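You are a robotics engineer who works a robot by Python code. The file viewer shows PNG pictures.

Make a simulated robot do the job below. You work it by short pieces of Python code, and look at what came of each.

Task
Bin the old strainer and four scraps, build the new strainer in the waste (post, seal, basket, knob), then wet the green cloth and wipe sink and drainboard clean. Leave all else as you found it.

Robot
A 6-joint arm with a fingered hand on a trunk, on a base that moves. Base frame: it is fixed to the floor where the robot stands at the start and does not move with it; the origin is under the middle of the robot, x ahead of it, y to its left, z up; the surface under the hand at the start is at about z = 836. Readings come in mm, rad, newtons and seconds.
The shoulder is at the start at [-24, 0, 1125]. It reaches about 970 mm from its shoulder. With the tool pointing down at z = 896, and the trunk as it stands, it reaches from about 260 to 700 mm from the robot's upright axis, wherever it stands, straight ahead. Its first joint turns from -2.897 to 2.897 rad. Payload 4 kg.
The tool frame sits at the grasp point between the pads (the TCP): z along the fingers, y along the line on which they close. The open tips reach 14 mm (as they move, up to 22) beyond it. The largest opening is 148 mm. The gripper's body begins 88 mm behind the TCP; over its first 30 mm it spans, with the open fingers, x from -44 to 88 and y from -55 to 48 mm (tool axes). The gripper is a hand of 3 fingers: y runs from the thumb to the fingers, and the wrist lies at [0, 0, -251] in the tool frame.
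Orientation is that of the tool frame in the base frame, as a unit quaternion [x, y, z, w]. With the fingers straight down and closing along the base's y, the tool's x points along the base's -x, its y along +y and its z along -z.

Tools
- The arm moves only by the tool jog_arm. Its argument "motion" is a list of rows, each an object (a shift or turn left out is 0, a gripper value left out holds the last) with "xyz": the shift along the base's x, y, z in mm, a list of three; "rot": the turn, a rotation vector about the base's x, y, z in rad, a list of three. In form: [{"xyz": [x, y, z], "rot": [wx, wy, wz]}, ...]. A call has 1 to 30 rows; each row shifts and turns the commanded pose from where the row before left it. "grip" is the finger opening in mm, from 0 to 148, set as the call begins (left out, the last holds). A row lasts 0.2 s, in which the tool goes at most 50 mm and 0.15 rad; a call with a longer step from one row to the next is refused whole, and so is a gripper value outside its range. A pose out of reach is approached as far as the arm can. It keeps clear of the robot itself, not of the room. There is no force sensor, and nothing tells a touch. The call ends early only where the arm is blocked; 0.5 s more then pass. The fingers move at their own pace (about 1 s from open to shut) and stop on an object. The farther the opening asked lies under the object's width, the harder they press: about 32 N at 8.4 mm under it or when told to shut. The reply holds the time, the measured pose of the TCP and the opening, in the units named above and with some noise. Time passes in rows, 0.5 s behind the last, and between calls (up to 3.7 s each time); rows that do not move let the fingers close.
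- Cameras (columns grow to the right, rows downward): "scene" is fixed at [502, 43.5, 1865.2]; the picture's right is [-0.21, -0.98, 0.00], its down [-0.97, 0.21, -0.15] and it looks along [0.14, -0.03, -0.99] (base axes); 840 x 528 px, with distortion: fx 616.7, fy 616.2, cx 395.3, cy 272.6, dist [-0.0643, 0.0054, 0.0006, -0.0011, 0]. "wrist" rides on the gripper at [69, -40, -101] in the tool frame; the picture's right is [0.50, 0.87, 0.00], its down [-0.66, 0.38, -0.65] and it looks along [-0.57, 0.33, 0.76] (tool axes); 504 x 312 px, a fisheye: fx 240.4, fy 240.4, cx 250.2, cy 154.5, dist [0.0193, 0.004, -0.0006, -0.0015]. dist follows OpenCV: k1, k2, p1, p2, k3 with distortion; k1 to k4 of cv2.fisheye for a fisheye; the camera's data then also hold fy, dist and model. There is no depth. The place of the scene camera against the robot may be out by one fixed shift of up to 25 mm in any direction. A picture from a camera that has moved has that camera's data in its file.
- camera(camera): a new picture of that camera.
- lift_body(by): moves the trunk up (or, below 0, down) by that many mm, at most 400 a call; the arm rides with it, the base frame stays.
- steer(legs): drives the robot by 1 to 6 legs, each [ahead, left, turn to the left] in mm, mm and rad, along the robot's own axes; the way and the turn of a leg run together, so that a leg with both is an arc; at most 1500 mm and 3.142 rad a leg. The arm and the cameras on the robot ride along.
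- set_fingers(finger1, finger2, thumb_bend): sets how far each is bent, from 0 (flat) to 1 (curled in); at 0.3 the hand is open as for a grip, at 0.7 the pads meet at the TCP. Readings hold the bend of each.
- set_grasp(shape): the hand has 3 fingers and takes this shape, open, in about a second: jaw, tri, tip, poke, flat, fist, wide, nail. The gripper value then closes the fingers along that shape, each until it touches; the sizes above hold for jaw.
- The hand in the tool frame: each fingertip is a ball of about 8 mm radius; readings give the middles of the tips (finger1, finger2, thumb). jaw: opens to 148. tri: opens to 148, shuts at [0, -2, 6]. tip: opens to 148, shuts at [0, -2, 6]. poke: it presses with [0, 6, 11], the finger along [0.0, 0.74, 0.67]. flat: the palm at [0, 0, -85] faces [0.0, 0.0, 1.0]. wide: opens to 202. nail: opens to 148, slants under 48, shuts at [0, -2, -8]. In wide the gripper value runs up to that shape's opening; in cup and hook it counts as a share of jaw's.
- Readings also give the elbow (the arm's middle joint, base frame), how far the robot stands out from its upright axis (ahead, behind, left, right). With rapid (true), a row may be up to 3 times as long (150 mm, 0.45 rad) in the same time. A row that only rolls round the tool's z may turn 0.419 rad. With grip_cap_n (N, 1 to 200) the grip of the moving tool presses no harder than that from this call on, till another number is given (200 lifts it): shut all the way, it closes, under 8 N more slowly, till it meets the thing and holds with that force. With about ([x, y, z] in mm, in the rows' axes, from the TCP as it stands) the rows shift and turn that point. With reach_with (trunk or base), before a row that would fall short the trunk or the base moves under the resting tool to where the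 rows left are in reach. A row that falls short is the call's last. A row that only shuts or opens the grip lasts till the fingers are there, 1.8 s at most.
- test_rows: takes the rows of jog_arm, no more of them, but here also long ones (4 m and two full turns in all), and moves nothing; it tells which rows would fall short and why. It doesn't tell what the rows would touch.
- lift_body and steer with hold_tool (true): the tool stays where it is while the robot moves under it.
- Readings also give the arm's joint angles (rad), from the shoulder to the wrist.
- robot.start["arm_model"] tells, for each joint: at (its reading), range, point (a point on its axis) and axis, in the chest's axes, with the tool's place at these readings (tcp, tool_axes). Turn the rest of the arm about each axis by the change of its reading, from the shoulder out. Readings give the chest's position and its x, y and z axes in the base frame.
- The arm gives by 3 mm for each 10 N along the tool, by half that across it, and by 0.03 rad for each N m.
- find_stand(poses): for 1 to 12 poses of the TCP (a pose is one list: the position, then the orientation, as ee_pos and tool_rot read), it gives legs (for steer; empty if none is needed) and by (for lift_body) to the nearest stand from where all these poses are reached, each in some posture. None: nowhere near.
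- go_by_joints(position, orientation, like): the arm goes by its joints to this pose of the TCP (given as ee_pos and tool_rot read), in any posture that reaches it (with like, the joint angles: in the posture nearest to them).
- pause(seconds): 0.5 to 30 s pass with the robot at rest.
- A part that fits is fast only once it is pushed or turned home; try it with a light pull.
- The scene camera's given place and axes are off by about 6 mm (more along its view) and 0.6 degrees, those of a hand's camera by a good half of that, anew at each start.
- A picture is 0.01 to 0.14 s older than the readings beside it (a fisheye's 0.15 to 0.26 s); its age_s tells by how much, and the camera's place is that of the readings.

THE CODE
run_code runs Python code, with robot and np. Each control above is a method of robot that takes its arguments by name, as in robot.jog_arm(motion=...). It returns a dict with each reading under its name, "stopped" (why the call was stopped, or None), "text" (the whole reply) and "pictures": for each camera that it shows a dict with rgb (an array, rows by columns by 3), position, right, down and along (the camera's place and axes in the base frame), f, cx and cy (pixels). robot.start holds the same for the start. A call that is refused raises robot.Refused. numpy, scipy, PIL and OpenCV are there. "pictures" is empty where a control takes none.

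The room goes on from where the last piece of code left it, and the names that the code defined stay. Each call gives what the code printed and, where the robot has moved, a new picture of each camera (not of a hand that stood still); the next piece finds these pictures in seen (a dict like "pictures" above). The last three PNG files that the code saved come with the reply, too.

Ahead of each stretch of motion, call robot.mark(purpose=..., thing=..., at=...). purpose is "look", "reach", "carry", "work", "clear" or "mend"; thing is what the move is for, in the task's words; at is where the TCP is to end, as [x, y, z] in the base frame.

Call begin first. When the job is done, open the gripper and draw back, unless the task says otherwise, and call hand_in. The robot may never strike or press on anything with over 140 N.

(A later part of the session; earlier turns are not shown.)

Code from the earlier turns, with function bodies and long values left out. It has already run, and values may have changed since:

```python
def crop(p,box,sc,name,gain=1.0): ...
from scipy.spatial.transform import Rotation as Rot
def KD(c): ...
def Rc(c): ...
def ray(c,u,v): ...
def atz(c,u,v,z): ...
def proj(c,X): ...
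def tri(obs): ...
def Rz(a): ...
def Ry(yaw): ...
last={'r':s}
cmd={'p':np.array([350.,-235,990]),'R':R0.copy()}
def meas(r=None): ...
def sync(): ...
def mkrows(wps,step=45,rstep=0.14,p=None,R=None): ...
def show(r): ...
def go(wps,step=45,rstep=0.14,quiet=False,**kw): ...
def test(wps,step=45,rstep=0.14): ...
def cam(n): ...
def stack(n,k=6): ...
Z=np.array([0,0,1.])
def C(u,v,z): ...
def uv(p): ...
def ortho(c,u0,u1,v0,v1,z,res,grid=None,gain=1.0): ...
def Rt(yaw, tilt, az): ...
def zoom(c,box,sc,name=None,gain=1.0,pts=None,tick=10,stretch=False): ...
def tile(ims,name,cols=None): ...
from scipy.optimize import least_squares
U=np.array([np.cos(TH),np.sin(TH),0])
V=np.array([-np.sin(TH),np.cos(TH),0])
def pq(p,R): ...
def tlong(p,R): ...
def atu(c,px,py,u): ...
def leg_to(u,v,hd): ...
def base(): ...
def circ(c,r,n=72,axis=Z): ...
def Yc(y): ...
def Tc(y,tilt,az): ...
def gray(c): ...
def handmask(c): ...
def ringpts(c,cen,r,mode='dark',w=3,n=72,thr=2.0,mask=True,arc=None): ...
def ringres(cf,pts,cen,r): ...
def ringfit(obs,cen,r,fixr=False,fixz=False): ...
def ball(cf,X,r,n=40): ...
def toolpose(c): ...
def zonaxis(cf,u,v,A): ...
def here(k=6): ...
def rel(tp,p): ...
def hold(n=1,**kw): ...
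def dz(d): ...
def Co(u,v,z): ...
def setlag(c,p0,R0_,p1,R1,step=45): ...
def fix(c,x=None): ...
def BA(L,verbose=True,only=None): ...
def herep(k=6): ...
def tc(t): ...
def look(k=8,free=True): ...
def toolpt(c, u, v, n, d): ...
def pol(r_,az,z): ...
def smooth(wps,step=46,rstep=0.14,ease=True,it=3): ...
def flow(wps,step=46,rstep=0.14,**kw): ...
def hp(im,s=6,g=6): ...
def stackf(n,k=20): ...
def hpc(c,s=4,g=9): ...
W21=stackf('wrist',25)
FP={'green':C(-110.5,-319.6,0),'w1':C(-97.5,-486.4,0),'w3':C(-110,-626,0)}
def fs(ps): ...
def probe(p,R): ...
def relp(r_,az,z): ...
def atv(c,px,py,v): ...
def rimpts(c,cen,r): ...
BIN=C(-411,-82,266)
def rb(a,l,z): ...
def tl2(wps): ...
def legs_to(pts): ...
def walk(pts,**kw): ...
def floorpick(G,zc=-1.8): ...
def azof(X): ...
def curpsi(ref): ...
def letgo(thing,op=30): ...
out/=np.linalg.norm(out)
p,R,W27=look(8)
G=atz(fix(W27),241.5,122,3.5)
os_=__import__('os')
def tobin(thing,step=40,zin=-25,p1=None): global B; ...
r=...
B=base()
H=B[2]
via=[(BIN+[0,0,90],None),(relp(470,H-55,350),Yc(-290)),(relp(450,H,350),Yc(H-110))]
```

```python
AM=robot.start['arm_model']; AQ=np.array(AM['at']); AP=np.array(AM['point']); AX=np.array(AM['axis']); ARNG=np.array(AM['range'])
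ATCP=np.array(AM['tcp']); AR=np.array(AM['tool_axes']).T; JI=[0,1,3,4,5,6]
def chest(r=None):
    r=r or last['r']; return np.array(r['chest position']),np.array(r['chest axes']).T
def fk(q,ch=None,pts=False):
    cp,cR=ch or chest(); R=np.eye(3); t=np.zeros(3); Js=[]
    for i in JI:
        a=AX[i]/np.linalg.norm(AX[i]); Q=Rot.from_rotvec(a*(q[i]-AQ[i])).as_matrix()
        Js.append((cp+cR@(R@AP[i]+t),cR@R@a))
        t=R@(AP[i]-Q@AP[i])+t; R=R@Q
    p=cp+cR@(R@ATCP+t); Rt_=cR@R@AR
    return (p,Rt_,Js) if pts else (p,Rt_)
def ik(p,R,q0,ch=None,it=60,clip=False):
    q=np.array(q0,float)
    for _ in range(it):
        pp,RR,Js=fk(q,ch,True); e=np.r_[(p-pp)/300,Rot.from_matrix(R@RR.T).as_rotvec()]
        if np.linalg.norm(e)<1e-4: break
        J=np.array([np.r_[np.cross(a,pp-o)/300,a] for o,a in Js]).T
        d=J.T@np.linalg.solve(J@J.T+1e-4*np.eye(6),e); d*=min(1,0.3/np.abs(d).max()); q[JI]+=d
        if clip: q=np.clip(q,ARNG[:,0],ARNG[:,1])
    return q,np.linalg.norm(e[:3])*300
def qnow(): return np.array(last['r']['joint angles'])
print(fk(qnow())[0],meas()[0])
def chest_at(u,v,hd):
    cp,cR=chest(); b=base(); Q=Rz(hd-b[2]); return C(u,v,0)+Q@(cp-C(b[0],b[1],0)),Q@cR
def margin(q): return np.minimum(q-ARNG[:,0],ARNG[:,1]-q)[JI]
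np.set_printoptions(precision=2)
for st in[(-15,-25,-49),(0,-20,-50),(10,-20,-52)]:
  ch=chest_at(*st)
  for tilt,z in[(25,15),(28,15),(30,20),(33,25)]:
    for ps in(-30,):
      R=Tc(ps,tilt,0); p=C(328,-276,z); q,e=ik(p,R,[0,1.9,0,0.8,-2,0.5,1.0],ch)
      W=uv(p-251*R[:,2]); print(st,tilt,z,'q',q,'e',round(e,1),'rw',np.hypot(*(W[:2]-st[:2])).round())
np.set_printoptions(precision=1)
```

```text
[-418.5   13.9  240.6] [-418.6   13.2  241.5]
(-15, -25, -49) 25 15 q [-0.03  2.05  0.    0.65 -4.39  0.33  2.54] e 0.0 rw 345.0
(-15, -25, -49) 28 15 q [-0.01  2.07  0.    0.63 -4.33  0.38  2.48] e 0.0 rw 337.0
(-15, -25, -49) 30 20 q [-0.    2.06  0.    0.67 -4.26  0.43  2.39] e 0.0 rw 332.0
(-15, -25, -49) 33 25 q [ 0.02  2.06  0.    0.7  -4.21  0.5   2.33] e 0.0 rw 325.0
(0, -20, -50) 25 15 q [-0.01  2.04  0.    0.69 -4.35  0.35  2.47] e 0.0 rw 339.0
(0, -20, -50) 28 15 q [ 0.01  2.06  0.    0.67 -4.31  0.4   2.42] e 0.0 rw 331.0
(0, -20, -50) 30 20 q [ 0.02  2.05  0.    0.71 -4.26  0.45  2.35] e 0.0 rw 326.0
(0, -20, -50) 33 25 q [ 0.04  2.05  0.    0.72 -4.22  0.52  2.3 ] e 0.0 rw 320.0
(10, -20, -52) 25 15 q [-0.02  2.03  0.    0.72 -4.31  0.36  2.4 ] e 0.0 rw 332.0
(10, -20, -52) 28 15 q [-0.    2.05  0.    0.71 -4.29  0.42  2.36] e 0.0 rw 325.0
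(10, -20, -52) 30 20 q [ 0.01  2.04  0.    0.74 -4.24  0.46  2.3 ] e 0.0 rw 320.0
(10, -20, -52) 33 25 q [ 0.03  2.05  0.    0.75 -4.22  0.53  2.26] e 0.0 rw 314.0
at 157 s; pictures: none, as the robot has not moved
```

```python
def sim(wps,q0=None,ch=None,verbose=True):
    rows,_,_=mkrows(wps,50,0.15); p=cmd['p'].copy(); R=cmd['R'].copy(); q=qnow() if q0 is None else q0; Q=[q]; E=[]
    for rw in rows:
        p=p+rw['xyz']; R=Rot.from_rotvec(rw['rot']).as_matrix()@R; q,e=ik(p,R,q,ch); Q.append(q); E.append(e)
    Q=np.array(Q)
    if verbose: print('rows',len(rows),'maxerr',np.round(max(E),1),'min margin',np.round(np.min([margin(x) for x in Q],0),2).tolist(),'max dq',np.round(np.abs(np.diff(Q,axis=0)).max(0)[JI],2).tolist(),'end',np.round(Q[-1],2).tolist())
    return Q
B=base(); H=B[2]
robot.mark(purpose='mend',thing='old strainer',at=list(C(330,-276,20)))
wp=[(BIN+[0,0,90],None),(relp(460,H-72,360),Yc(-310)),(relp(440,H-35,330),Yc(-205))]
sim(smooth(wp))
r=robot.set_grasp(shape='tri') if False else None
r=flow(wp,rstep=0.148)
r=walk([(5,-20,-52)])
r=robot.set_grasp(shape='tri'); last['r']=r
wp=[(C(170,-370,230),Tc(-120,14,0)),(C(262,-290,120),Tc(-90,27,0))]
sim(smooth(wp)); print(tl2(wp))
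```

```text
rows 27 maxerr 0.0 min margin [1.22, 0.51, 0.71, 1.45, 1.76, 1.91] max dq [0.06, 0.12, 0.11, 0.09, 0.01, 0.1] end [0.53, 1.08, 0.0, 1.73, 0.8, 0.17, -1.09]
t 162.6 pos [-474.1 -495.1  329.7] err [ 0.3 -1.3 -0.3] rerr [ 0.1  0.2 -0.1] open 28.5 stopped None 
   q [0.529, 1.08, 0.0, 1.728, 0.798, 0.168, -1.094] base [-89.7, -280.3, -2.024] trunk [-1.0, 315.0] elbow [-382.4, -484.3, 917.9]
walk t 165.3 base [  5.3 -18.1 -52.2] tcp [  28.6 -457.7  330.5] stopped None open 28.5 [421.0, 307.0, 365.0, 325.0]
rows 10 maxerr 0.0 min margin [2.33, 0.39, 0.81, 0.55, 1.41, -0.37] max dq [0.05, 0.09, 0.09, 0.52, 0.07, 0.6] end [0.13, 1.67, 0.0, 1.4, 2.3, 0.6, -3.37]
row 2 (row 2: joint 6 at its end (1 is at the shoulder); short by 113.0 mm and 0.384 rad; another posture of the arm reaches the l
at 166 s; pictures: scene, wrist
```

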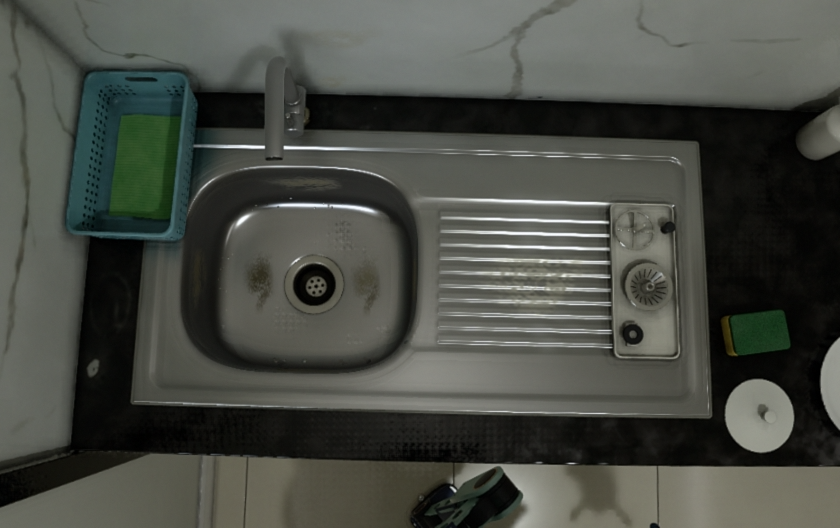

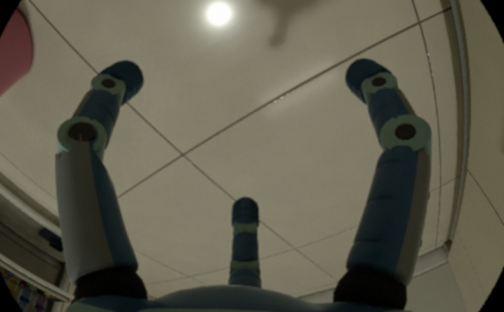

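```python
wp=[(C(170,-370,230),Tc(-140,14,0)),(C(275,-275,100),Tc(-115,27,0))]
sim(smooth(wp)); print(tl2(wp))
r=flow(wp,step=40,grip=70,grip_cap_n=200)
p,R,W28=look(12)
zoom(W28,(0,0,504,312),2.6,'a.png',1.4,tick=20)
q=proj(fix(W28),C(365,-276,12)); print(q); zoom(W28,(int(q[0])-60,max(0,int(q[1])-55),int(q[0])+60,int(q[1])+55),9,'b.png',1.4)
```

```text
rows 10 maxerr 0.0 min margin [2.33, 0.34, 0.82, 0.52, 1.42, 0.08] max dq [0.05, 0.1, 0.1, 0.48, 0.07, 0.49] end [0.08, 1.72, 0.0, 1.33, 2.34, 0.59, -2.93]
every row is in reach
t 169.6 pos [ 205.1 -330.8  100.4] err [-0.1 -0.4  0.4] rerr [-0.1 -0.   0.1] open 70.4 stopped None 
   q [0.08, 1.726, 0.0, 1.332, 2.347, 0.588, -2.934] base [1.1, -18.5, -1.14] trunk [-1.0, 315.0] elbow [106.7, -318.5, 672.3]
at [ 274.8 -276.3   98.8] off [0.5 1.2 1.2]
[287.7  69.2]
at 170 s; pictures: scene, wrist, a.png, b.png
```

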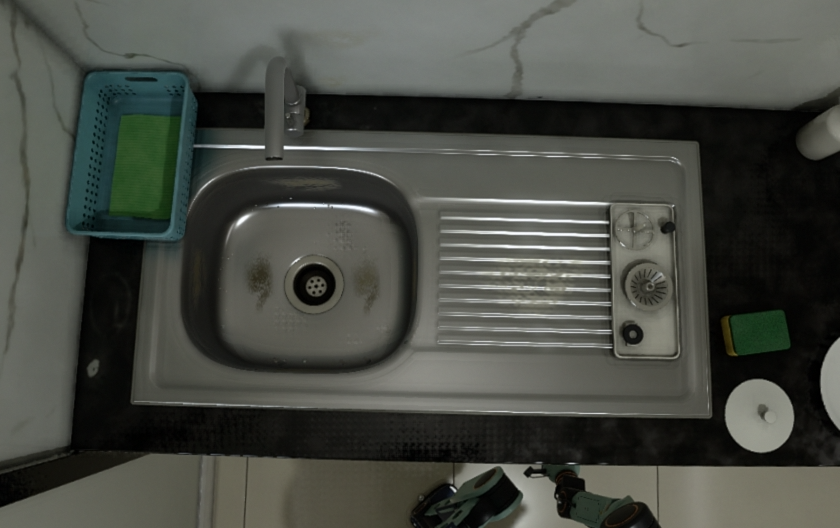

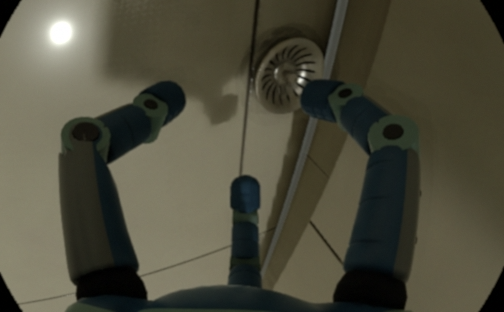

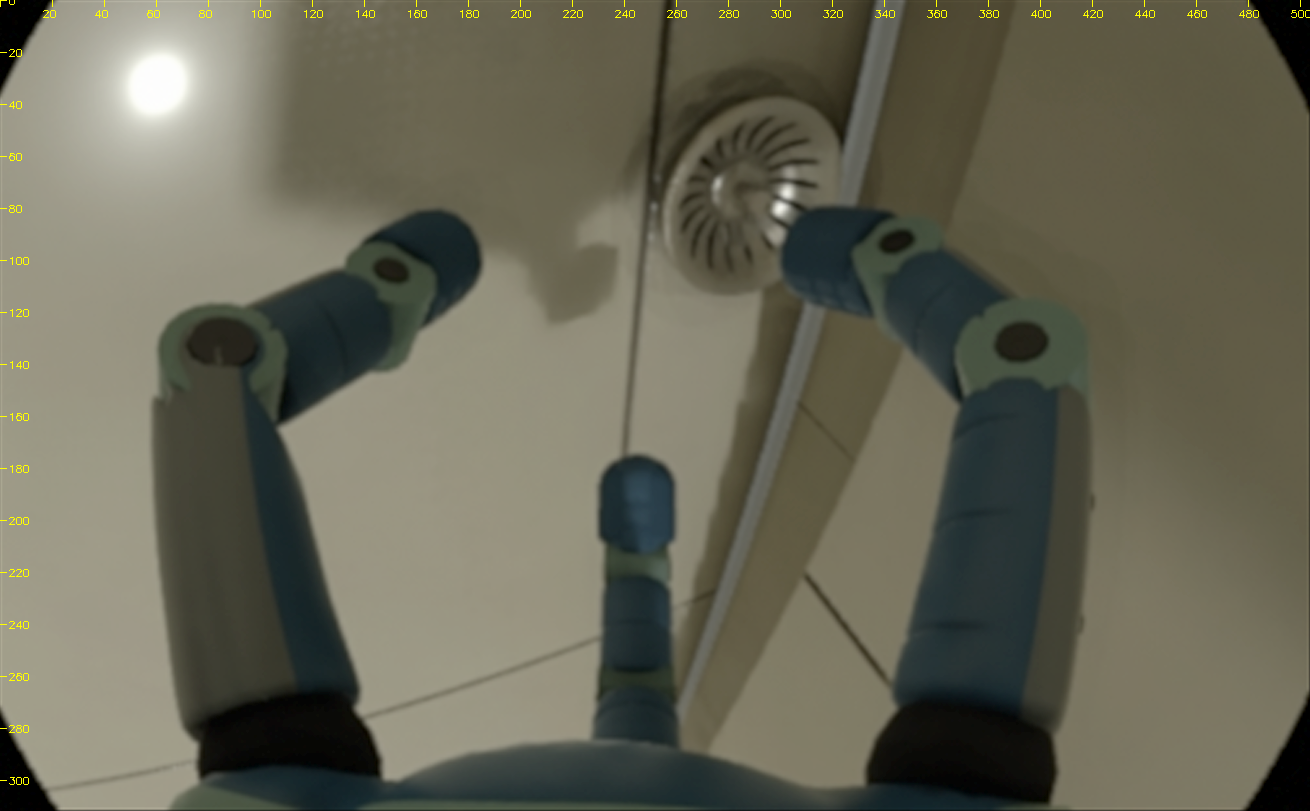

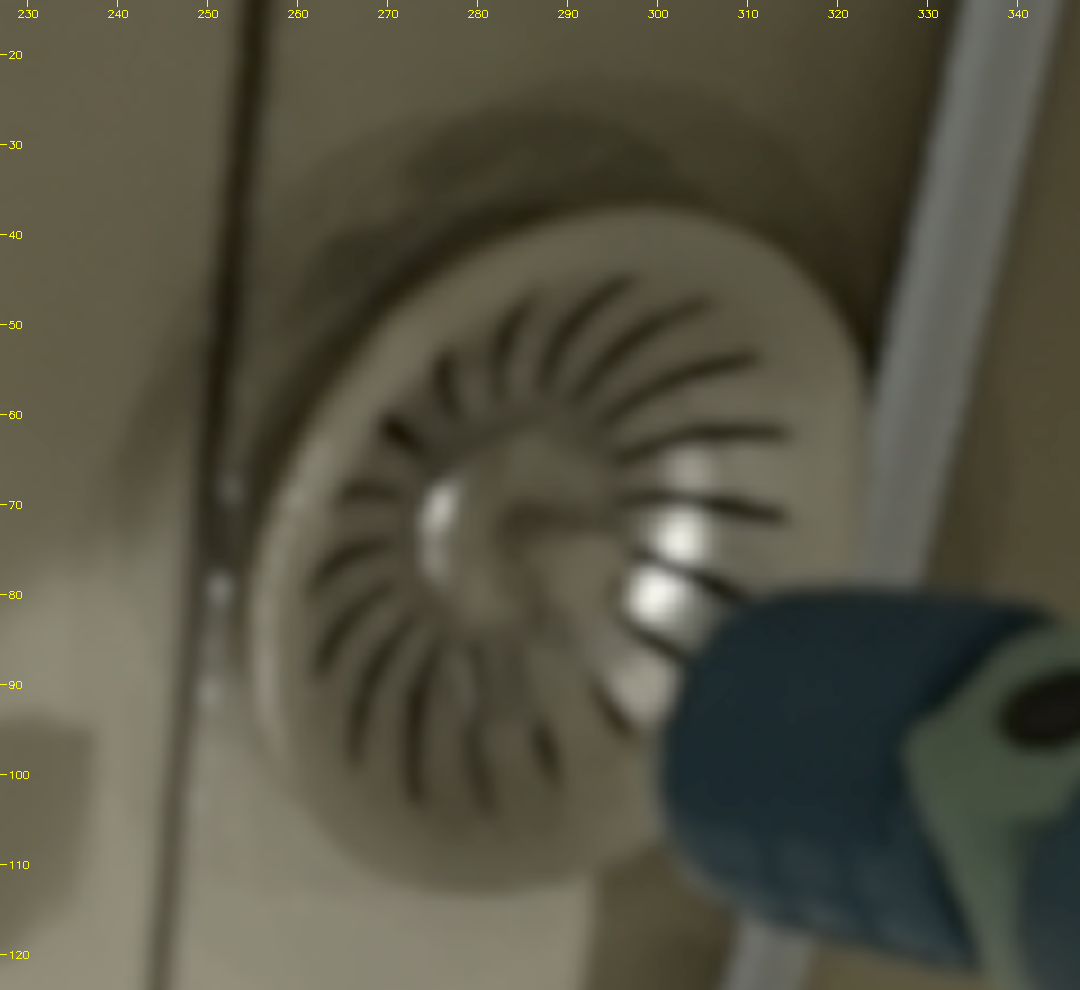

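```python
c=fix(W28)
rim=np.array([(299,37),(288,39),(277,45.5),(268,54),(260,66),(255,80),(255.5,93),(260,103),(269,111),(281,113),(292,111),(310,40),(318,46.5),(323,58),(323,72)])
rim21=np.array([(392,18),(399,20.5),(404.5,30),(402,39),(393,44),(384,41),(380,31),(384,22)])
def tcirc(x,n=360):
    nn=Z+x[4]*U+x[5]*V; nn/=np.linalg.norm(nn); a=np.cross(V,nn); a/=np.linalg.norm(a); b=np.cross(nn,a); t=np.linspace(0,2*np.pi,n,endpoint=False)
    return x[:3]+x[3]*(np.cos(t)[:,None]*a+np.sin(t)[:,None]*b)
def d2curve(Pq,pts):
    out=[]
    for q in pts:
        k=np.argmin(((Pq-q)**2).sum(1)); t=Pq[(k+1)%len(Pq)]-Pq[k-1]; out.append(((q-Pq[k])@[t[1],-t[0]])/np.linalg.norm(t))
    return np.array(out)
def tfit(obs,x0,r0,rs=0.5,ts=0.2):
    o=least_squares(lambda x:np.r_[np.concatenate([d2curve(proj(fix(cc),tcirc(x)),pp) for cc,pp in obs]),(x[3]-r0)/rs,x[4:]/ts],np.r_[x0,r0,0,0]); print(uv(o.x[:3]),o.x[3].round(1),np.degrees(o.x[4:]),np.sqrt(np.mean(o.fun**2)).round(2)); return o.x
xs=tfit([(W28,rim),(W21,rim21)],C(365,-276,20),39.5); tfit([(W28,rim)],C(365,-276,20),39.5)
print('plinth foot',[uv(atz(c,*q,0)) for q in[(333,2),(324,54),(262,275)]])
print('door edge',[uv(atu(c,*q,352)) for q in[(388,1),(328,176),(310,221)]])
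# door plane from the gap line between the door and the drawers, seen twice
c2=fix(W21)
for u in(340,346,352,358,364): print(u,uv(atu(c,310,221,u)),uv(atu(c,341,264,u)),uv(atu(c2,461,146,u)),uv(atu(c2,420,100,u)))
```

```text
[ 363.1 -280.    22.9] 39.3 [-0.1 -0.8] 0.44
[ 364.2 -280.6   21.7] 39.5 [-0.2 -0.6] 0.24
plinth foot [array([ 418.3, -205.5,    0. ]), array([ 421.8, -264.7,    0. ]), array([ 435.4, -886.7,    0. ])]
door edge [array([ 352., -193.,  106.]), array([ 352. , -327.5,  106. ]), array([ 352. , -388.3,  109. ])]
340 [ 340.  -370.5  116.3] [ 340.  -373.2  163.6] [ 340.  -390.7  398.9] [ 340.  -386.3  236.7]
346 [ 346.  -379.4  112.7] [ 346.  -382.3  162.3] [ 346.  -394.5  394.7] [ 346.  -390.   229.9]
352 [ 352.  -388.3  109. ] [ 352.  -391.3  161.1] [ 352.  -398.4  390.5] [ 352.  -393.8  223.1]
358 [ 358.  -397.2  105.3] [ 358.  -400.4  159.8] [ 358.  -402.2  386.3] [ 358.  -397.5  216.3]
364 [ 364.  -406.1  101.6] [ 364.  -409.4  158.6] [ 364.  -406.   382.1] [ 364.  -401.3  209.4]
at 170 s; pictures: none, as the robot has not moved
```

```python
SC=C(363.5,-280,22)
def handpts(p,R,op):
    # spheres (centre, radius) that roughly cover the hand
    out=[]; rt=op/2+8
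    for a in(30,150,270):
        d=np.array([np.cos(np.radians(a)),np.sin(np.radians(a)),0])
        kn=np.interp(rt,[8,20,44,82],[46,54,63,65]); di=np.interp(rt,[8,20,44,82],[22,30,48,77])
        ch=[d*rt+[0,0,6],d*di+[0,0,-17],d*kn+[0,0,-46],d*40+[0,0,-88]]
        for a_,b_ in zip(ch[:-1],ch[1:]):
            for t in np.linspace(0,1,5): out.append((p+R@(a_*(1-t)+b_*t),11))
    for z in(-100,-120,-140):
        for a in range(0,360,30): out.append((p+R@np.array([40*np.cos(np.radians(a)),40*np.sin(np.radians(a)),z]),14))
    out.append((p+R@np.array([72,-41,-108]),22)); out.append((p+R@np.array([0,0,-251]),62))
    return out
def doorclear(p,R,op):
    m=1e9
    for X,r_ in handpts(p,R,op):
        u,v,z=uv(X); m=min(m,np.hypot(max(356-u,0),max(105-z,0))-r_)
    return m
for tilt in(27,30,32):
  for ps in(-115,-105,-95):
    R=Tc(ps,tilt,0); az=np.radians(ps-90); M=SC+27*(U*np.cos(az)+V*np.sin(az)); M[2]=18; p=M-6*R[:,2]
    q,e=ik(p,R,qnow()); print(tilt,ps,uv(p),np.round(q,2).tolist(),'door',round(doorclear(p,R,27),1))
```

```text
27 -115 [ 336.3 -268.6   23.3] [-0.04, 2.0, 0.0, 0.78, 2.07, 0.4, -2.49] door 3.8
27 -105 [ 334.7 -273.    23.3] [-0.03, 2.01, 0.0, 0.77, 2.04, 0.4, -2.64] door 10.1
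27 -95 [ 333.9 -277.6   23.3] [-0.02, 2.01, 0.0, 0.75, 2.0, 0.39, -2.79] door 17.3
30 -115 [ 336.  -268.6   23.2] [-0.02, 2.03, 0.0, 0.76, 2.08, 0.46, -2.51] door 6.1
30 -105 [ 334.4 -273.    23.2] [-0.01, 2.03, 0.0, 0.75, 2.05, 0.46, -2.67] door 12.8
30 -95 [ 333.6 -277.6   23.2] [-0.0, 2.03, 0.0, 0.73, 2.02, 0.45, -2.81] door 20.2
32 -115 [ 335.9 -268.6   23.1] [-0.0, 2.05, 0.0, 0.74, 2.08, 0.5, -2.52] door 7.9
32 -105 [ 334.2 -273.    23.1] [0.0, 2.05, 0.0, 0.73, 2.05, 0.49, -2.68] door 14.9
32 -95 [ 333.4 -277.6   23.1] [0.01, 2.05, 0.0, 0.71, 2.02, 0.49, -2.82] door 22.3
at 170 s; pictures: none, as the robot has not moved
```

```python
R=Tc(-102,29,0); az=np.radians(-192); M=SC+27*(U*np.cos(az)+V*np.sin(az)); M[2]=18.5; PS_=M-6*R[:,2]; RS_=R
wp=[(tc(PS_-34*R[:,2]),R)]
sim(smooth(wp,25))
r=flow(wp,25,grip=28)
p,R_,W29=look(10)
pts=np.vstack([tcirc(np.r_[SC,39.4,0,0],60),[M]])
zoom(W29,(150,20,370,220),5,'a.png',1.6,pts=proj(fix(W29),pts))
print(last['r']['fingertips'])
```

```text
rows 4 maxerr 0.0 min margin [2.78, 0.18, 0.99, 0.52, 1.42, 0.05] max dq [0.02, 0.06, 0.11, 0.04, 0.03, 0.01] end [0.01, 1.88, 0.0, 1.02, 2.23, 0.51, -2.94]
t 171.4 pos [ 246.4 -337.7   55. ] err [-1.   0.6  0.3] rerr [-0.1  0.1 -0. ] open 25.7 stopped None 
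   q [0.012, 1.885, 0.0, 1.026, 2.238, 0.517, -2.951] base [1.1, -18.5, -1.14] trunk [-1.0, 315.0] elbow [114.6, -279.5, 620.7]
at [ 317.9 -272.3   55.4] off [-0.2 -0.8 -0.7]
[[19.1, 10.8, 6.6], [-19.4, 11.1, 6.0], [-0.6, -22.1, 5.5]]
at 172 s; pictures: scene, wrist, a.png
```

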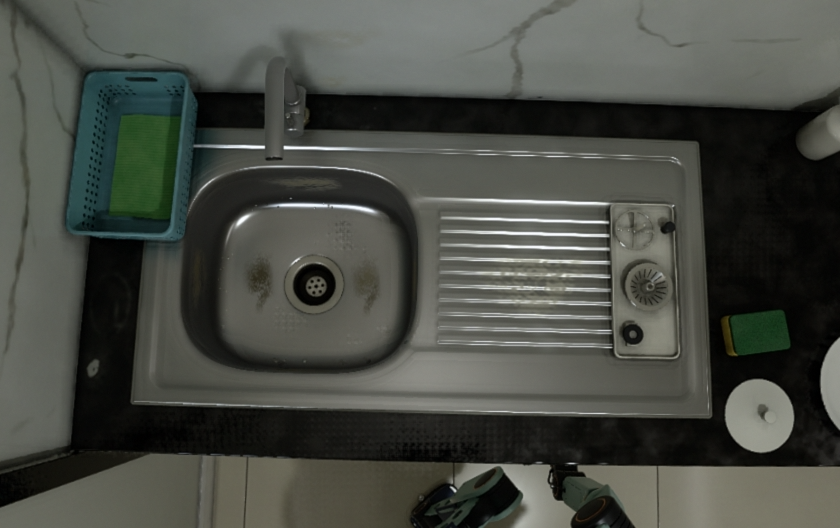

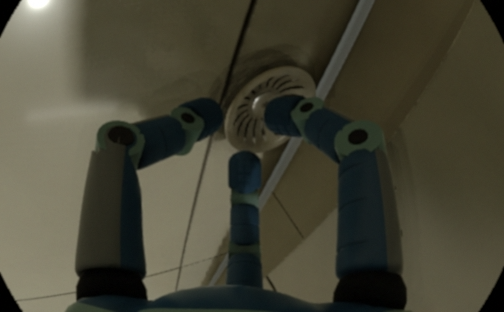

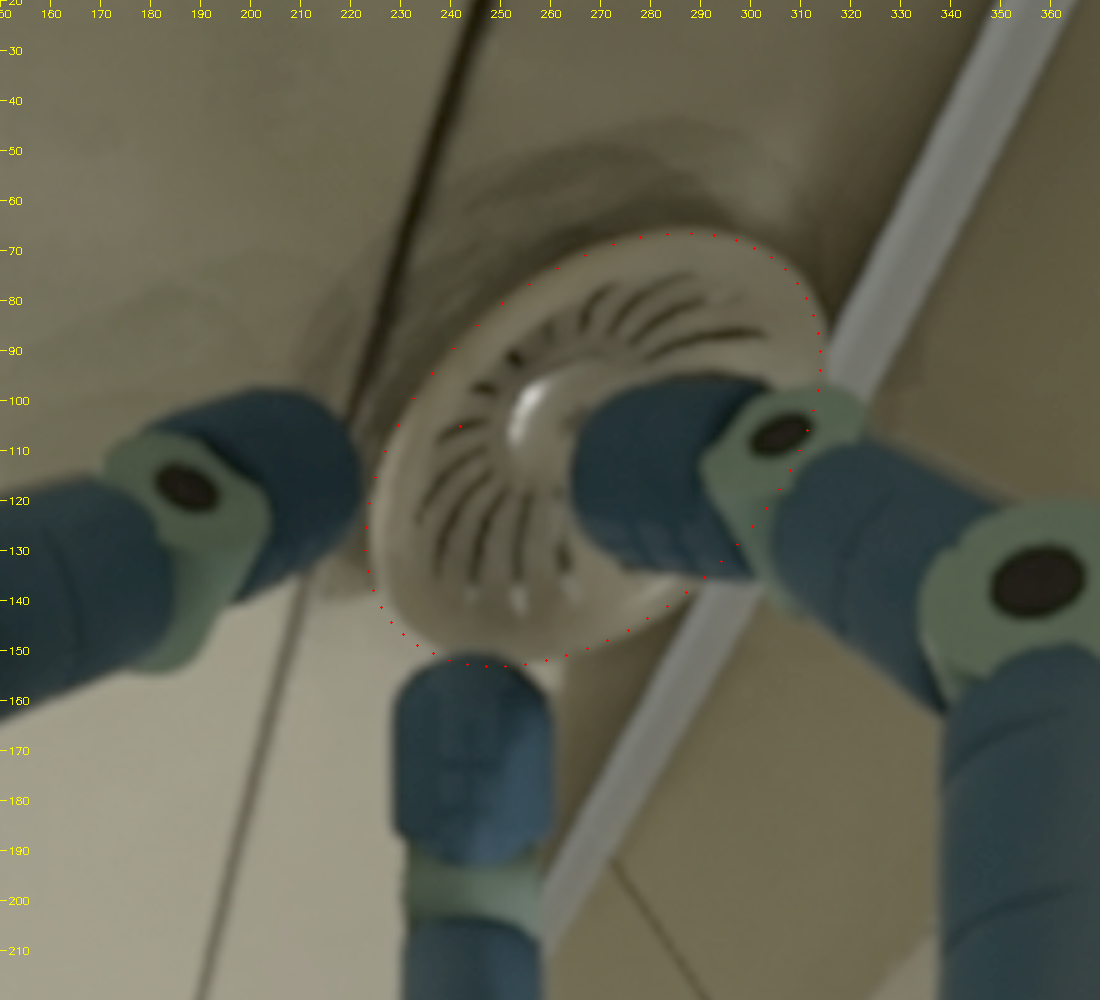

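```python
r=go([(tc(PS_),None,10)]); print(r['fingertips'])
a=stack('wrist',2)
r=hold(3,grip=0,grip_cap_n=25); show(r); print(r['fingertips'])
b=stack('wrist',2)
robot.mark(purpose='carry',thing='old strainer',at=list(BIN+[0,0,-20]))
r=go([(tc(PS_+C(-10,0,10)),None,7),(tc(PS_+C(-75,-10,40)),Tc(-110,25,0),20)]); print(r['fingertips'])
p,R_,W30=look(6)
tile([zoom(x,(150,20,370,220),2.6,gain=1.7,tick=20) for x in(a,b,W30)],'a.png')
```

```text
t 173.0 pos [ 262.8 -344.8   24.2] err [-0.  -0.8  1.1] rerr [ 0.1  0.2 -0.2] open 29.1 stopped None 
   q [-0.012, 2.025, 0.0, 0.747, 2.039, 0.433, -2.702] base [1.0, -18.5, -1.14] trunk [-1.0, 315.0] elbow [106.9, -242.6, 579.7]
[[19.1, 10.8, 6.6], [-19.4, 11.1, 6.0], [-0.6, -21.0, 4.7]]
t 174.5 pos [ 263.1 -344.8   24. ] err [ 0.3 -0.8  0.9] rerr [-0.1  0.  -0.2] open 7.6 stopped None 
   q [-0.014, 2.026, 0.0, 0.745, 2.044, 0.435, -2.705] base [1.1, -18.5, -1.14] trunk [-1.0, 315.0] elbow [106.9, -242.6, 579.7]
[[4.8, 3.8, 6.3], [-5.6, 3.0, 5.4], [0.5, -16.8, 6.3]]
t 176.4 pos [ 187.3 -336.5   63.1] err [-0.2  0.2  0. ] rerr [-0.2 -0.1  0.1] open 9.8 stopped None 
   q [0.108, 1.831, 0.0, 1.152, 2.232, 0.51, -2.913] base [1.1, -18.5, -1.14] trunk [-1.0, 315.0] elbow [91.3, -299.2, 637.4]
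[[3.2, 1.0, 4.2], [-5.1, 1.0, 4.3], [-0.4, -11.9, 2.5]]
at [ 260.  -285.1   62.5] off [-0.8  0.2  0.6]
at 177 s; pictures: scene, wrist, a.png
```

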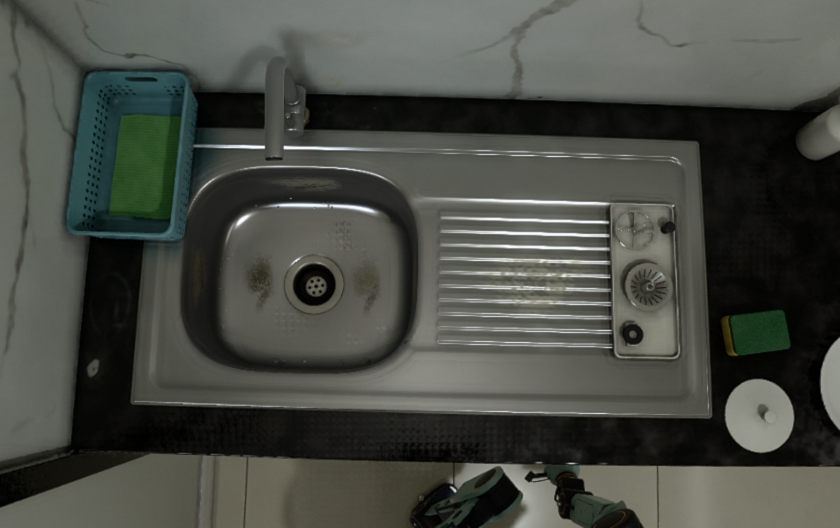

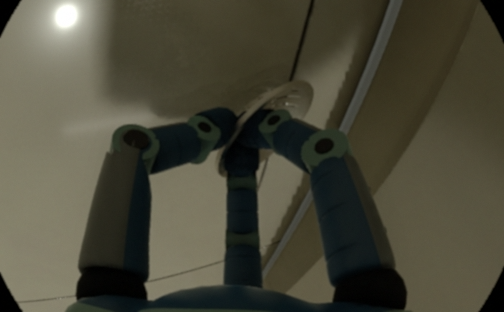

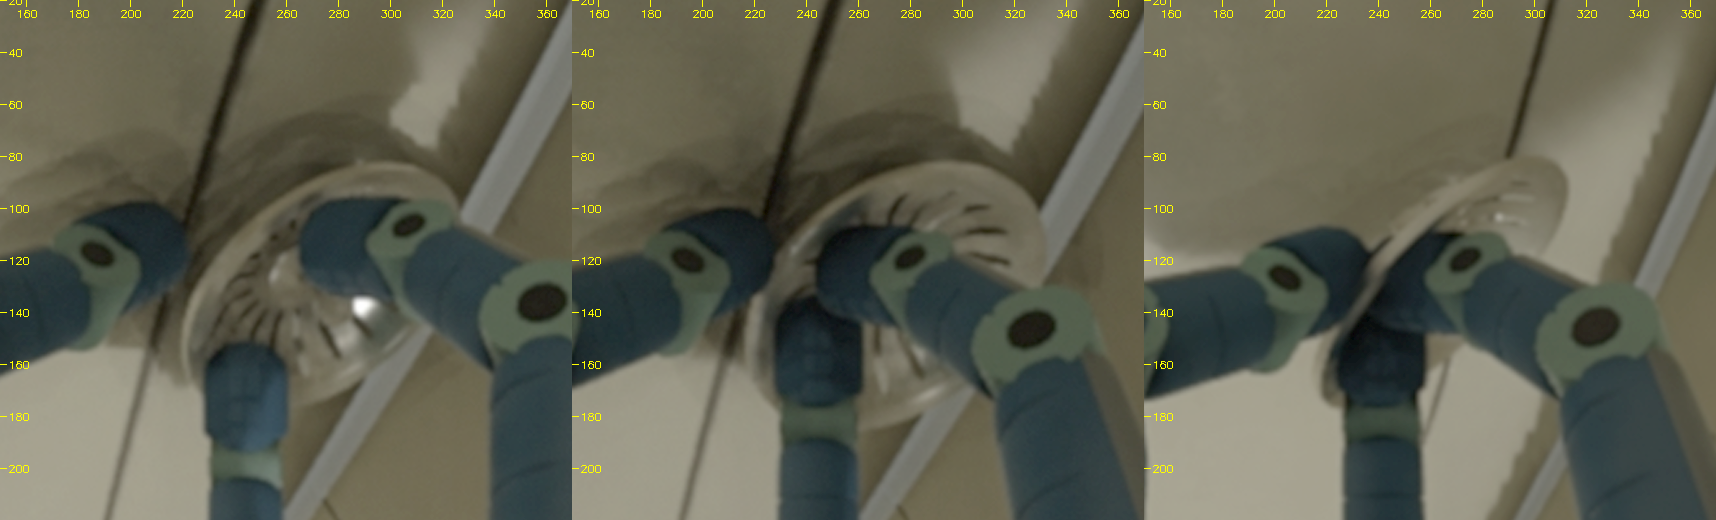

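```python
B=base()
wp=[(C(190,-385,130),Tc(-150,12,0)),(relp(455,-90,260),Yc(-200)),(relp(460,-125,380),Yc(-240)),(relp(445,-152,390),Yc(-265)),(BIN+[0,0,110],Yc(-285)),(BIN+[0,0,-10],Yc(-285))]
sm=smooth(wp,44,0.148); sim(sm); rows,_,_=mkrows(sm,50,0.15); print(len(rows),robot.test_rows(motion=rows[:30])['text'][:150])
r=flow(wp,44,0.148); print(r['fingertips'])
```

```text
rows 29 maxerr 0.0 min margin [0.98, 0.23, 0.64, 0.63, 1.5, 0.09] max dq [0.1, 0.11, 0.1, 0.22, 0.05, 0.31] end [1.84, 1.56, 0.0, 1.67, 1.65, 0.24, -1.01]
29 every row is in reach
fingertips at the last pose, as now bent (base frame): [[-421.0, 11.0, 252.0], [-417.0, 19.0, 252.0], [-408.0, 8.0, 253.0]]
t 183.0 pos [-418.7   13.8  257. ] err [0.2 0.1 1. ] rerr [ 0.1 -0.2  0.3] open 9.7 stopped None 
   q [1.84, 1.557, 0.0, 1.669, 1.637, 0.234, -1.0] base [1.1, -18.5, -1.14] trunk [-1.0, 315.0] elbow [-377.1, -58.8, 842.2]
[[3.2, 1.0, 4.2], [-5.1, 1.0, 4.3], [-0.1, -10.5, 2.4]]
at 183 s; pictures: scene, wrist
```

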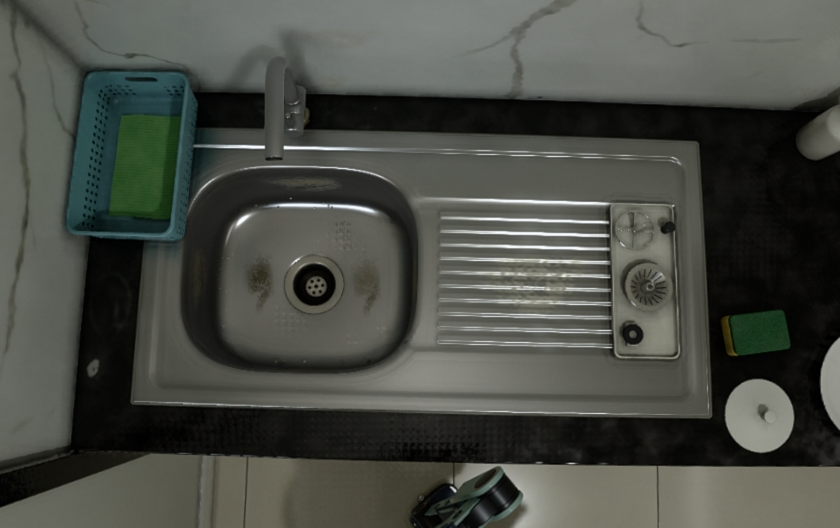

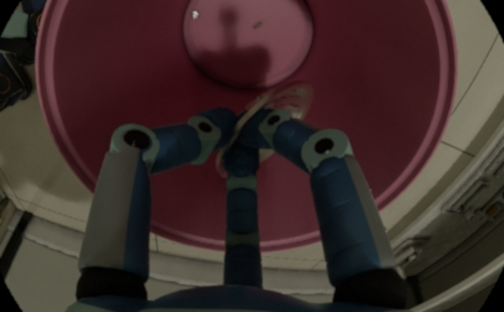

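```python
r=go([(dz(-55),None)],step=30)
robot.mark(purpose='clear',thing='old strainer',at=list(BIN+[0,0,90]))
r=hold(2,grip=55,grip_cap_n=200)
r=go([(dz(145),None)],step=48)
b=stack('wrist',6); zoom(b,(170,0,330,110),6,'a.png',1.4)
```

```text
t 184.0 pos [-418.7   13.2  201.9] err [ 0.2 -0.5  0.9] rerr [ 0.1 -0.2  0.3] open 9.7 stopped None 
   q [1.805, 1.702, 0.0, 1.513, 1.623, 0.236, -0.949] base [1.1, -18.5, -1.14] trunk [-1.0, 315.0] elbow [-370.2, -61.6, 788.0]
t 186.7 pos [-420.    14.   347.2] err [-1.1  0.3  1.2] rerr [0.1 0.1 0.3] open 54.6 stopped None 
   q [1.894, 1.323, 0.0, 1.88, 1.503, 0.229, -0.916] base [1.1, -18.5, -1.14] trunk [-1.0, 315.0] elbow [-368.3, -60.8, 930.2]
at 187 s; pictures: scene, wrist, a.png
```

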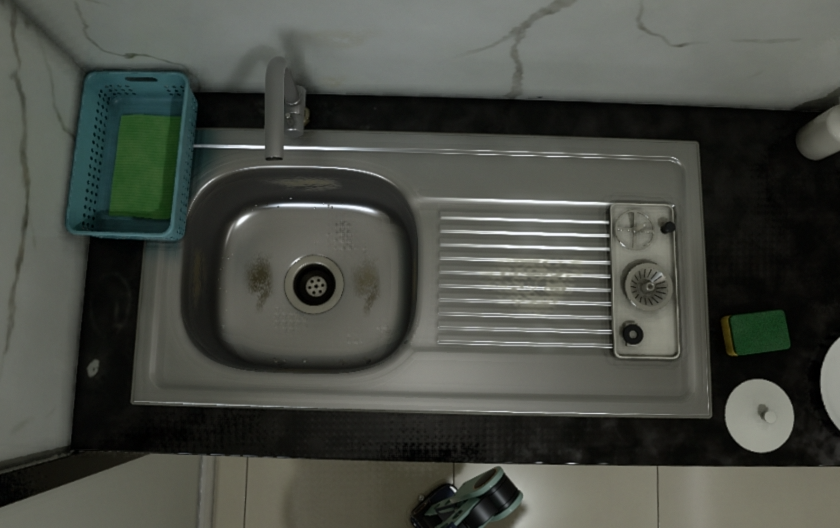

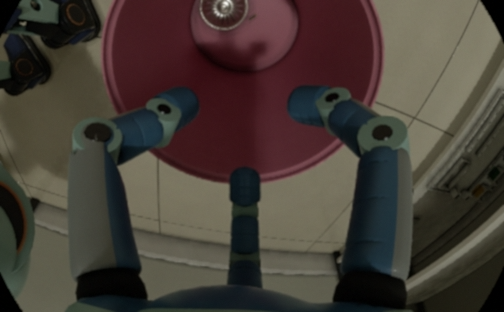

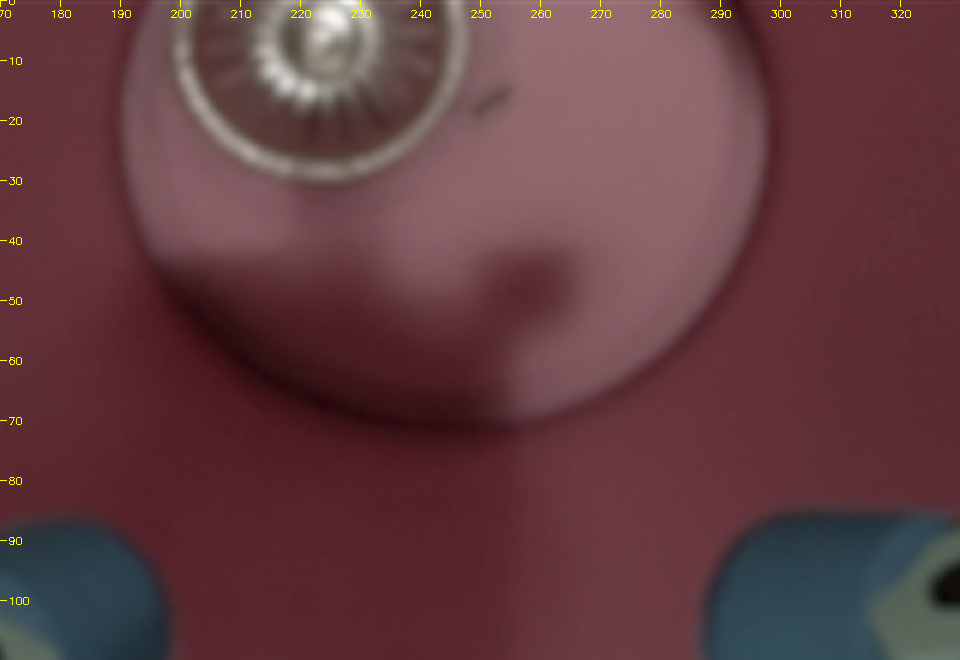

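```python
robot.mark(purpose='mend',thing='scraps',at=list(FP['w2']))
r=walk([(-60,140,-44),(-185,283,-35)])
r=robot.set_grasp(shape='nail'); last['r']=r
B=base(); G=FP['w2']; a0=azof(G); print(a0,np.linalg.norm(uv(G)[:2]-B[:2]))
wp=[(relp(450,-118,365),Yc(-235)),(relp(460,-75,330),Yc(-190)),(relp(430,a0-4,180),Yc(-150)),(relp(365,a0,70),Yc(-145))]
sm=smooth(wp,46,0.148); sim(sm); rows,_,_=mkrows(sm,50,0.15); print(len(rows),robot.test_rows(motion=rows[:30])['text'][:150])
r=flow(wp,46,0.148,grip=27)
p,R,W31=look(8)
zoom(W31,(150,10,340,170),5,'a.png',1.3,pts=proj(fix(W31),np.array([G])))
```

```text
walk t 189.4 base [-183.9  286.3  -35.3] tcp [-562.5   99.3  346.7] stopped None open 54.6 [260.0, 307.0, 365.0, 446.0]
-35.18034774932505 348.94092588366925
rows 23 maxerr 0.0 min margin [0.97, 0.32, 0.65, 1.29, 1.76, 2.05] max dq [0.11, 0.11, 0.09, 0.26, 0.02, 0.25] end [-0.0, 1.74, 0.0, 1.12, -0.01, 0.04, 0.35]
23 every row is in reach
fingertips at the last pose, as now bent (base frame): [[209.0, 37.0, 62.0], [79.0, -15.0, 62.0], [98.0, 125.0, 62.0]]
t 195.4 pos [127.8  49.5  69.5] err [-1.3  1.8 -0.5] rerr [-0.  -0.4 -0.2] open 27.8 stopped None 
   q [0.002, 1.745, 0.0, 1.122, 0.182, 0.026, 0.169] base [-113.6, 320.4, -0.842] trunk [-1.0, 316.0] elbow [93.1, 84.9, 663.2]
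at [112.8  76.6  67.9] off [ 1.8 -1.2  2.1]
at 196 s; pictures: scene, wrist, a.png
```

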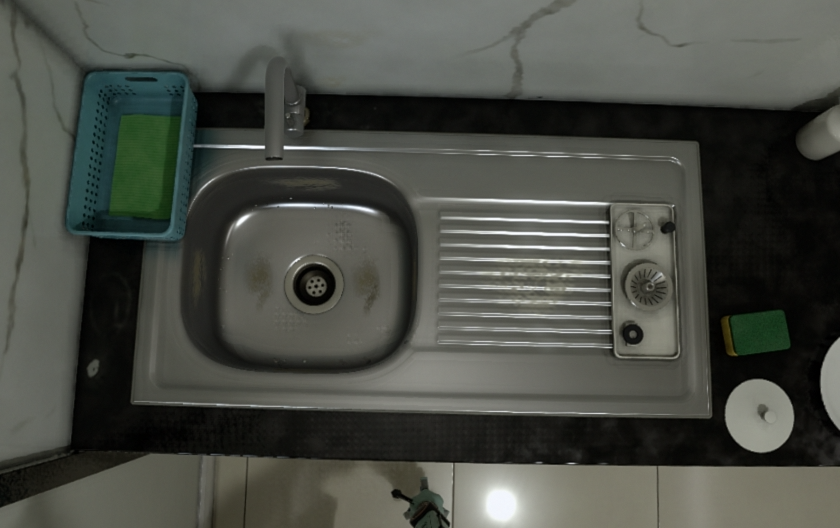

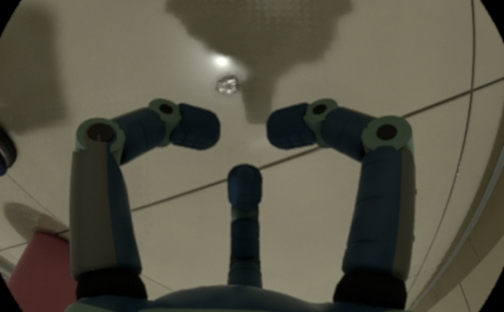

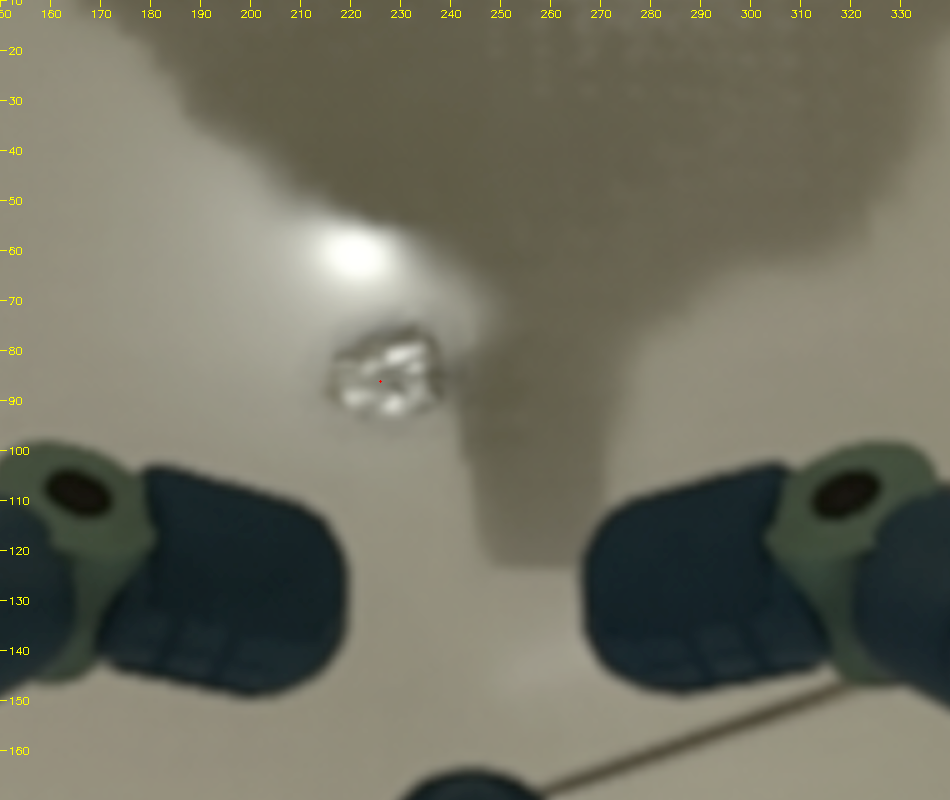

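```python
G=atz(fix(W31),227.3,85,4); print(uv(G))
r=go([(tc(np.r_[G[:2],20]),None,30)],quiet=True)
r=floorpick(G); os_.replace('a.png','b.png')
if r['opening']>3:
    r=tobin('scraps',step=44,zin=-60,p1=-300)
    if r['opening']>3: letgo('scraps')
```

```text
[103.   85.6   4. ]
t 197.7 pos [121.6  60.9   0.6] err [-0.1  2.2  0.3] rerr [-0.  -0.4 -0.2] open 27.8 stopped None 
   q [-0.002, 2.011, 0.0, 0.716, 0.023, 0.168, 0.33] base [-113.6, 320.4, -0.842] trunk [-1.0, 315.0] elbow [55.5, 132.6, 584.6]
[[19.2, 11.7, -7.9], [-18.8, 11.2, -8.4], [0.4, -21.9, -8.6]]
10.8 [[8.8, 6.4, -8.3], [-12.0, 6.7, -8.6], [-0.6, -14.0, -8.4]]
t 200.2 pos [119.4  61.6  40.8] err [-2.3  2.9 -1.3] rerr [-0.2 -0.4 -0.2] open 10.7 stopped None 
   q [-0.003, 1.834, 0.0, 1.025, 0.072, 0.033, 0.284] base [-113.6, 320.4, -0.842] trunk [-1.0, 315.0] elbow [83.6, 98.5, 635.6]
[[10.1, 5.4, -8.6], [-12.0, 6.7, -8.6], [-0.6, -14.0, -8.4]]
25 every row is in reach
fingertips at the last pose, as now bent (base frame): [[-431.0, 12.0, 214.0], [-417.0, 28.0, 213.0], [-410.0, 5.0, 213.0]]
t 205.7 pos [-420.5   15.6  204.9] err [-1.6  1.9 -1.1] rerr [ 0.1  0.3 -0.2] open 10.8 stopped None 
   q [1.272, 1.562, 0.0, 1.473, 1.435, 0.23, 0.361] base [-113.6, 320.4, -0.842] trunk [-1.0, 315.0] elbow [-324.8, 17.9, 786.5]
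at 207 s; pictures: scene, wrist, b.png, a.png
```

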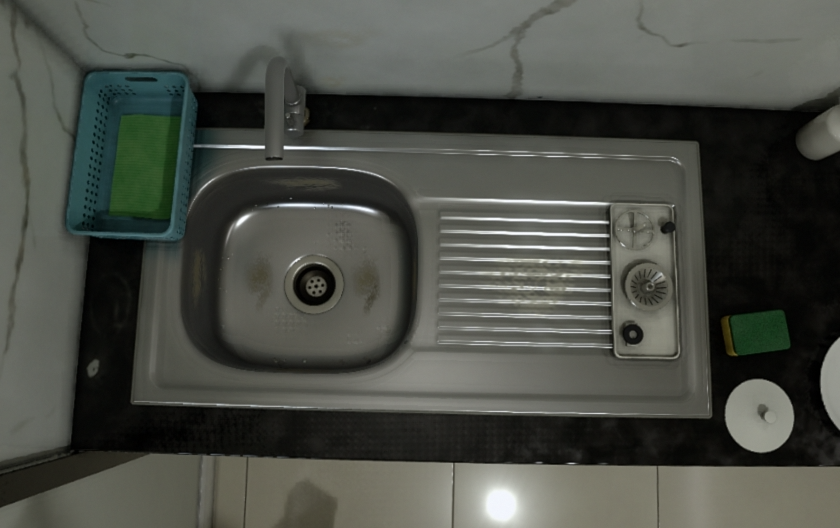

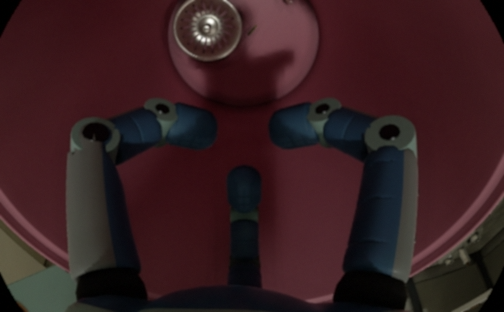

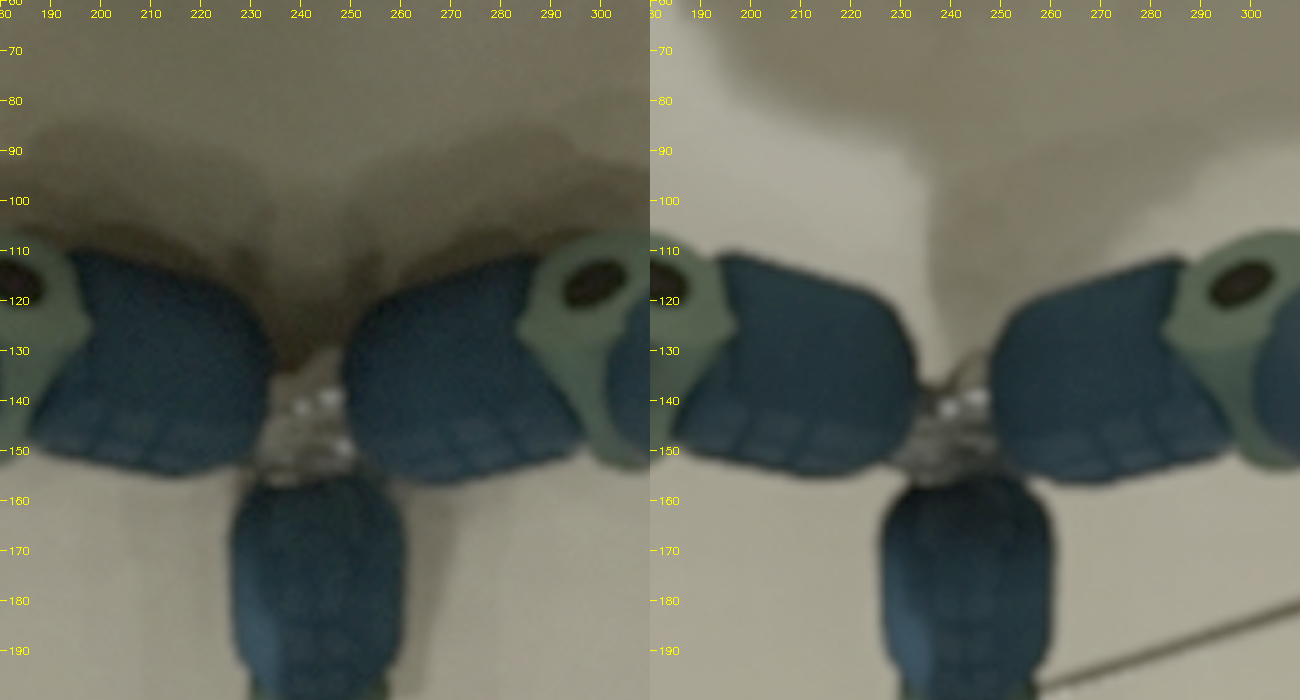

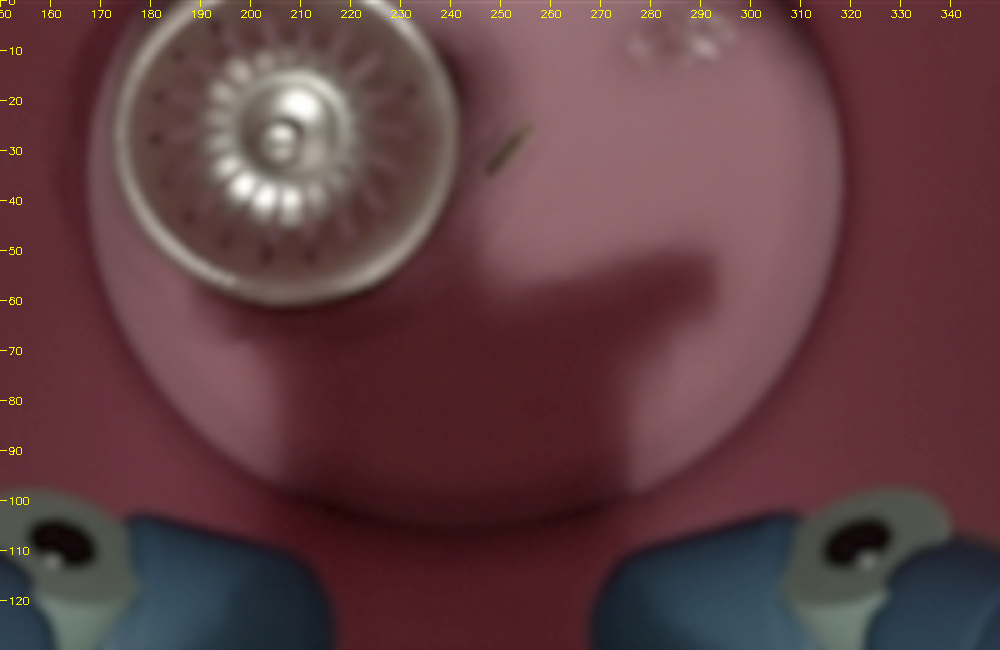

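```python
robot.mark(purpose='clear',thing='scraps',at=list(BIN+[0,0,125]))
r=robot.lift_body(by=185); last['r']=r; sync(); print(uv(cmd['p']),r['chest position'],r['trunk travel left (down, up)'])
b=stack('wrist',8); zoom(b,(180,0,320,100),6,'b.png',1.4)
robot.mark(purpose='reach',thing='post',at=list(C(720,-228,880)))
B=base()
wp=[(relp(450,-112,520),Yc(-280)),(relp(470,-90,780),Yc(-210)),(relp(470,-62,990),Yc(-140))]
sm=smooth(wp,48,0.148); sim(sm); print(tl2(wp))
r=flow(wp,48,0.148)
r=walk([(-40,130,-20),(81,-42,0)])
cp,cR=chest(); print('shoulder',uv(cp+cR@[30,0,0]))
```

```text
[-411.2  -81.3  389.2] [-161.4, 371.3, 1041.7] [-186.0, 130.0]
rows 22 maxerr 0.0 min margin [1.6, 0.49, 0.66, 1.58, 0.91, 2.3] max dq [0.05, 0.11, 0.09, 0.14, 0.07, 0.1] end [0.47, 0.24, 0.0, 1.65, 0.09, 1.1, -0.25]
every row is in reach
t 214.5 pos [   6.1 -132.8  991.7] err [-0.7  1.1  1.7] rerr [ 0.3  0.3 -0.3] open 29.9 stopped None 
   q [0.475, 0.229, 0.0, 1.651, 0.093, 1.107, -0.243] base [-113.6, 320.4, -0.842] trunk [-186.0, 130.0] elbow [-70.7, 180.0, 1363.7]
walk t 218.0 base [ 83.9 -45.8  -0. ] tcp [ 501.  -256.5  992.5] stopped None open 29.9 [478.0, 311.0, 365.0, 286.0]
shoulder [  45.   -46.3 1035.6]
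at 218 s; pictures: scene, wrist, b.png
```

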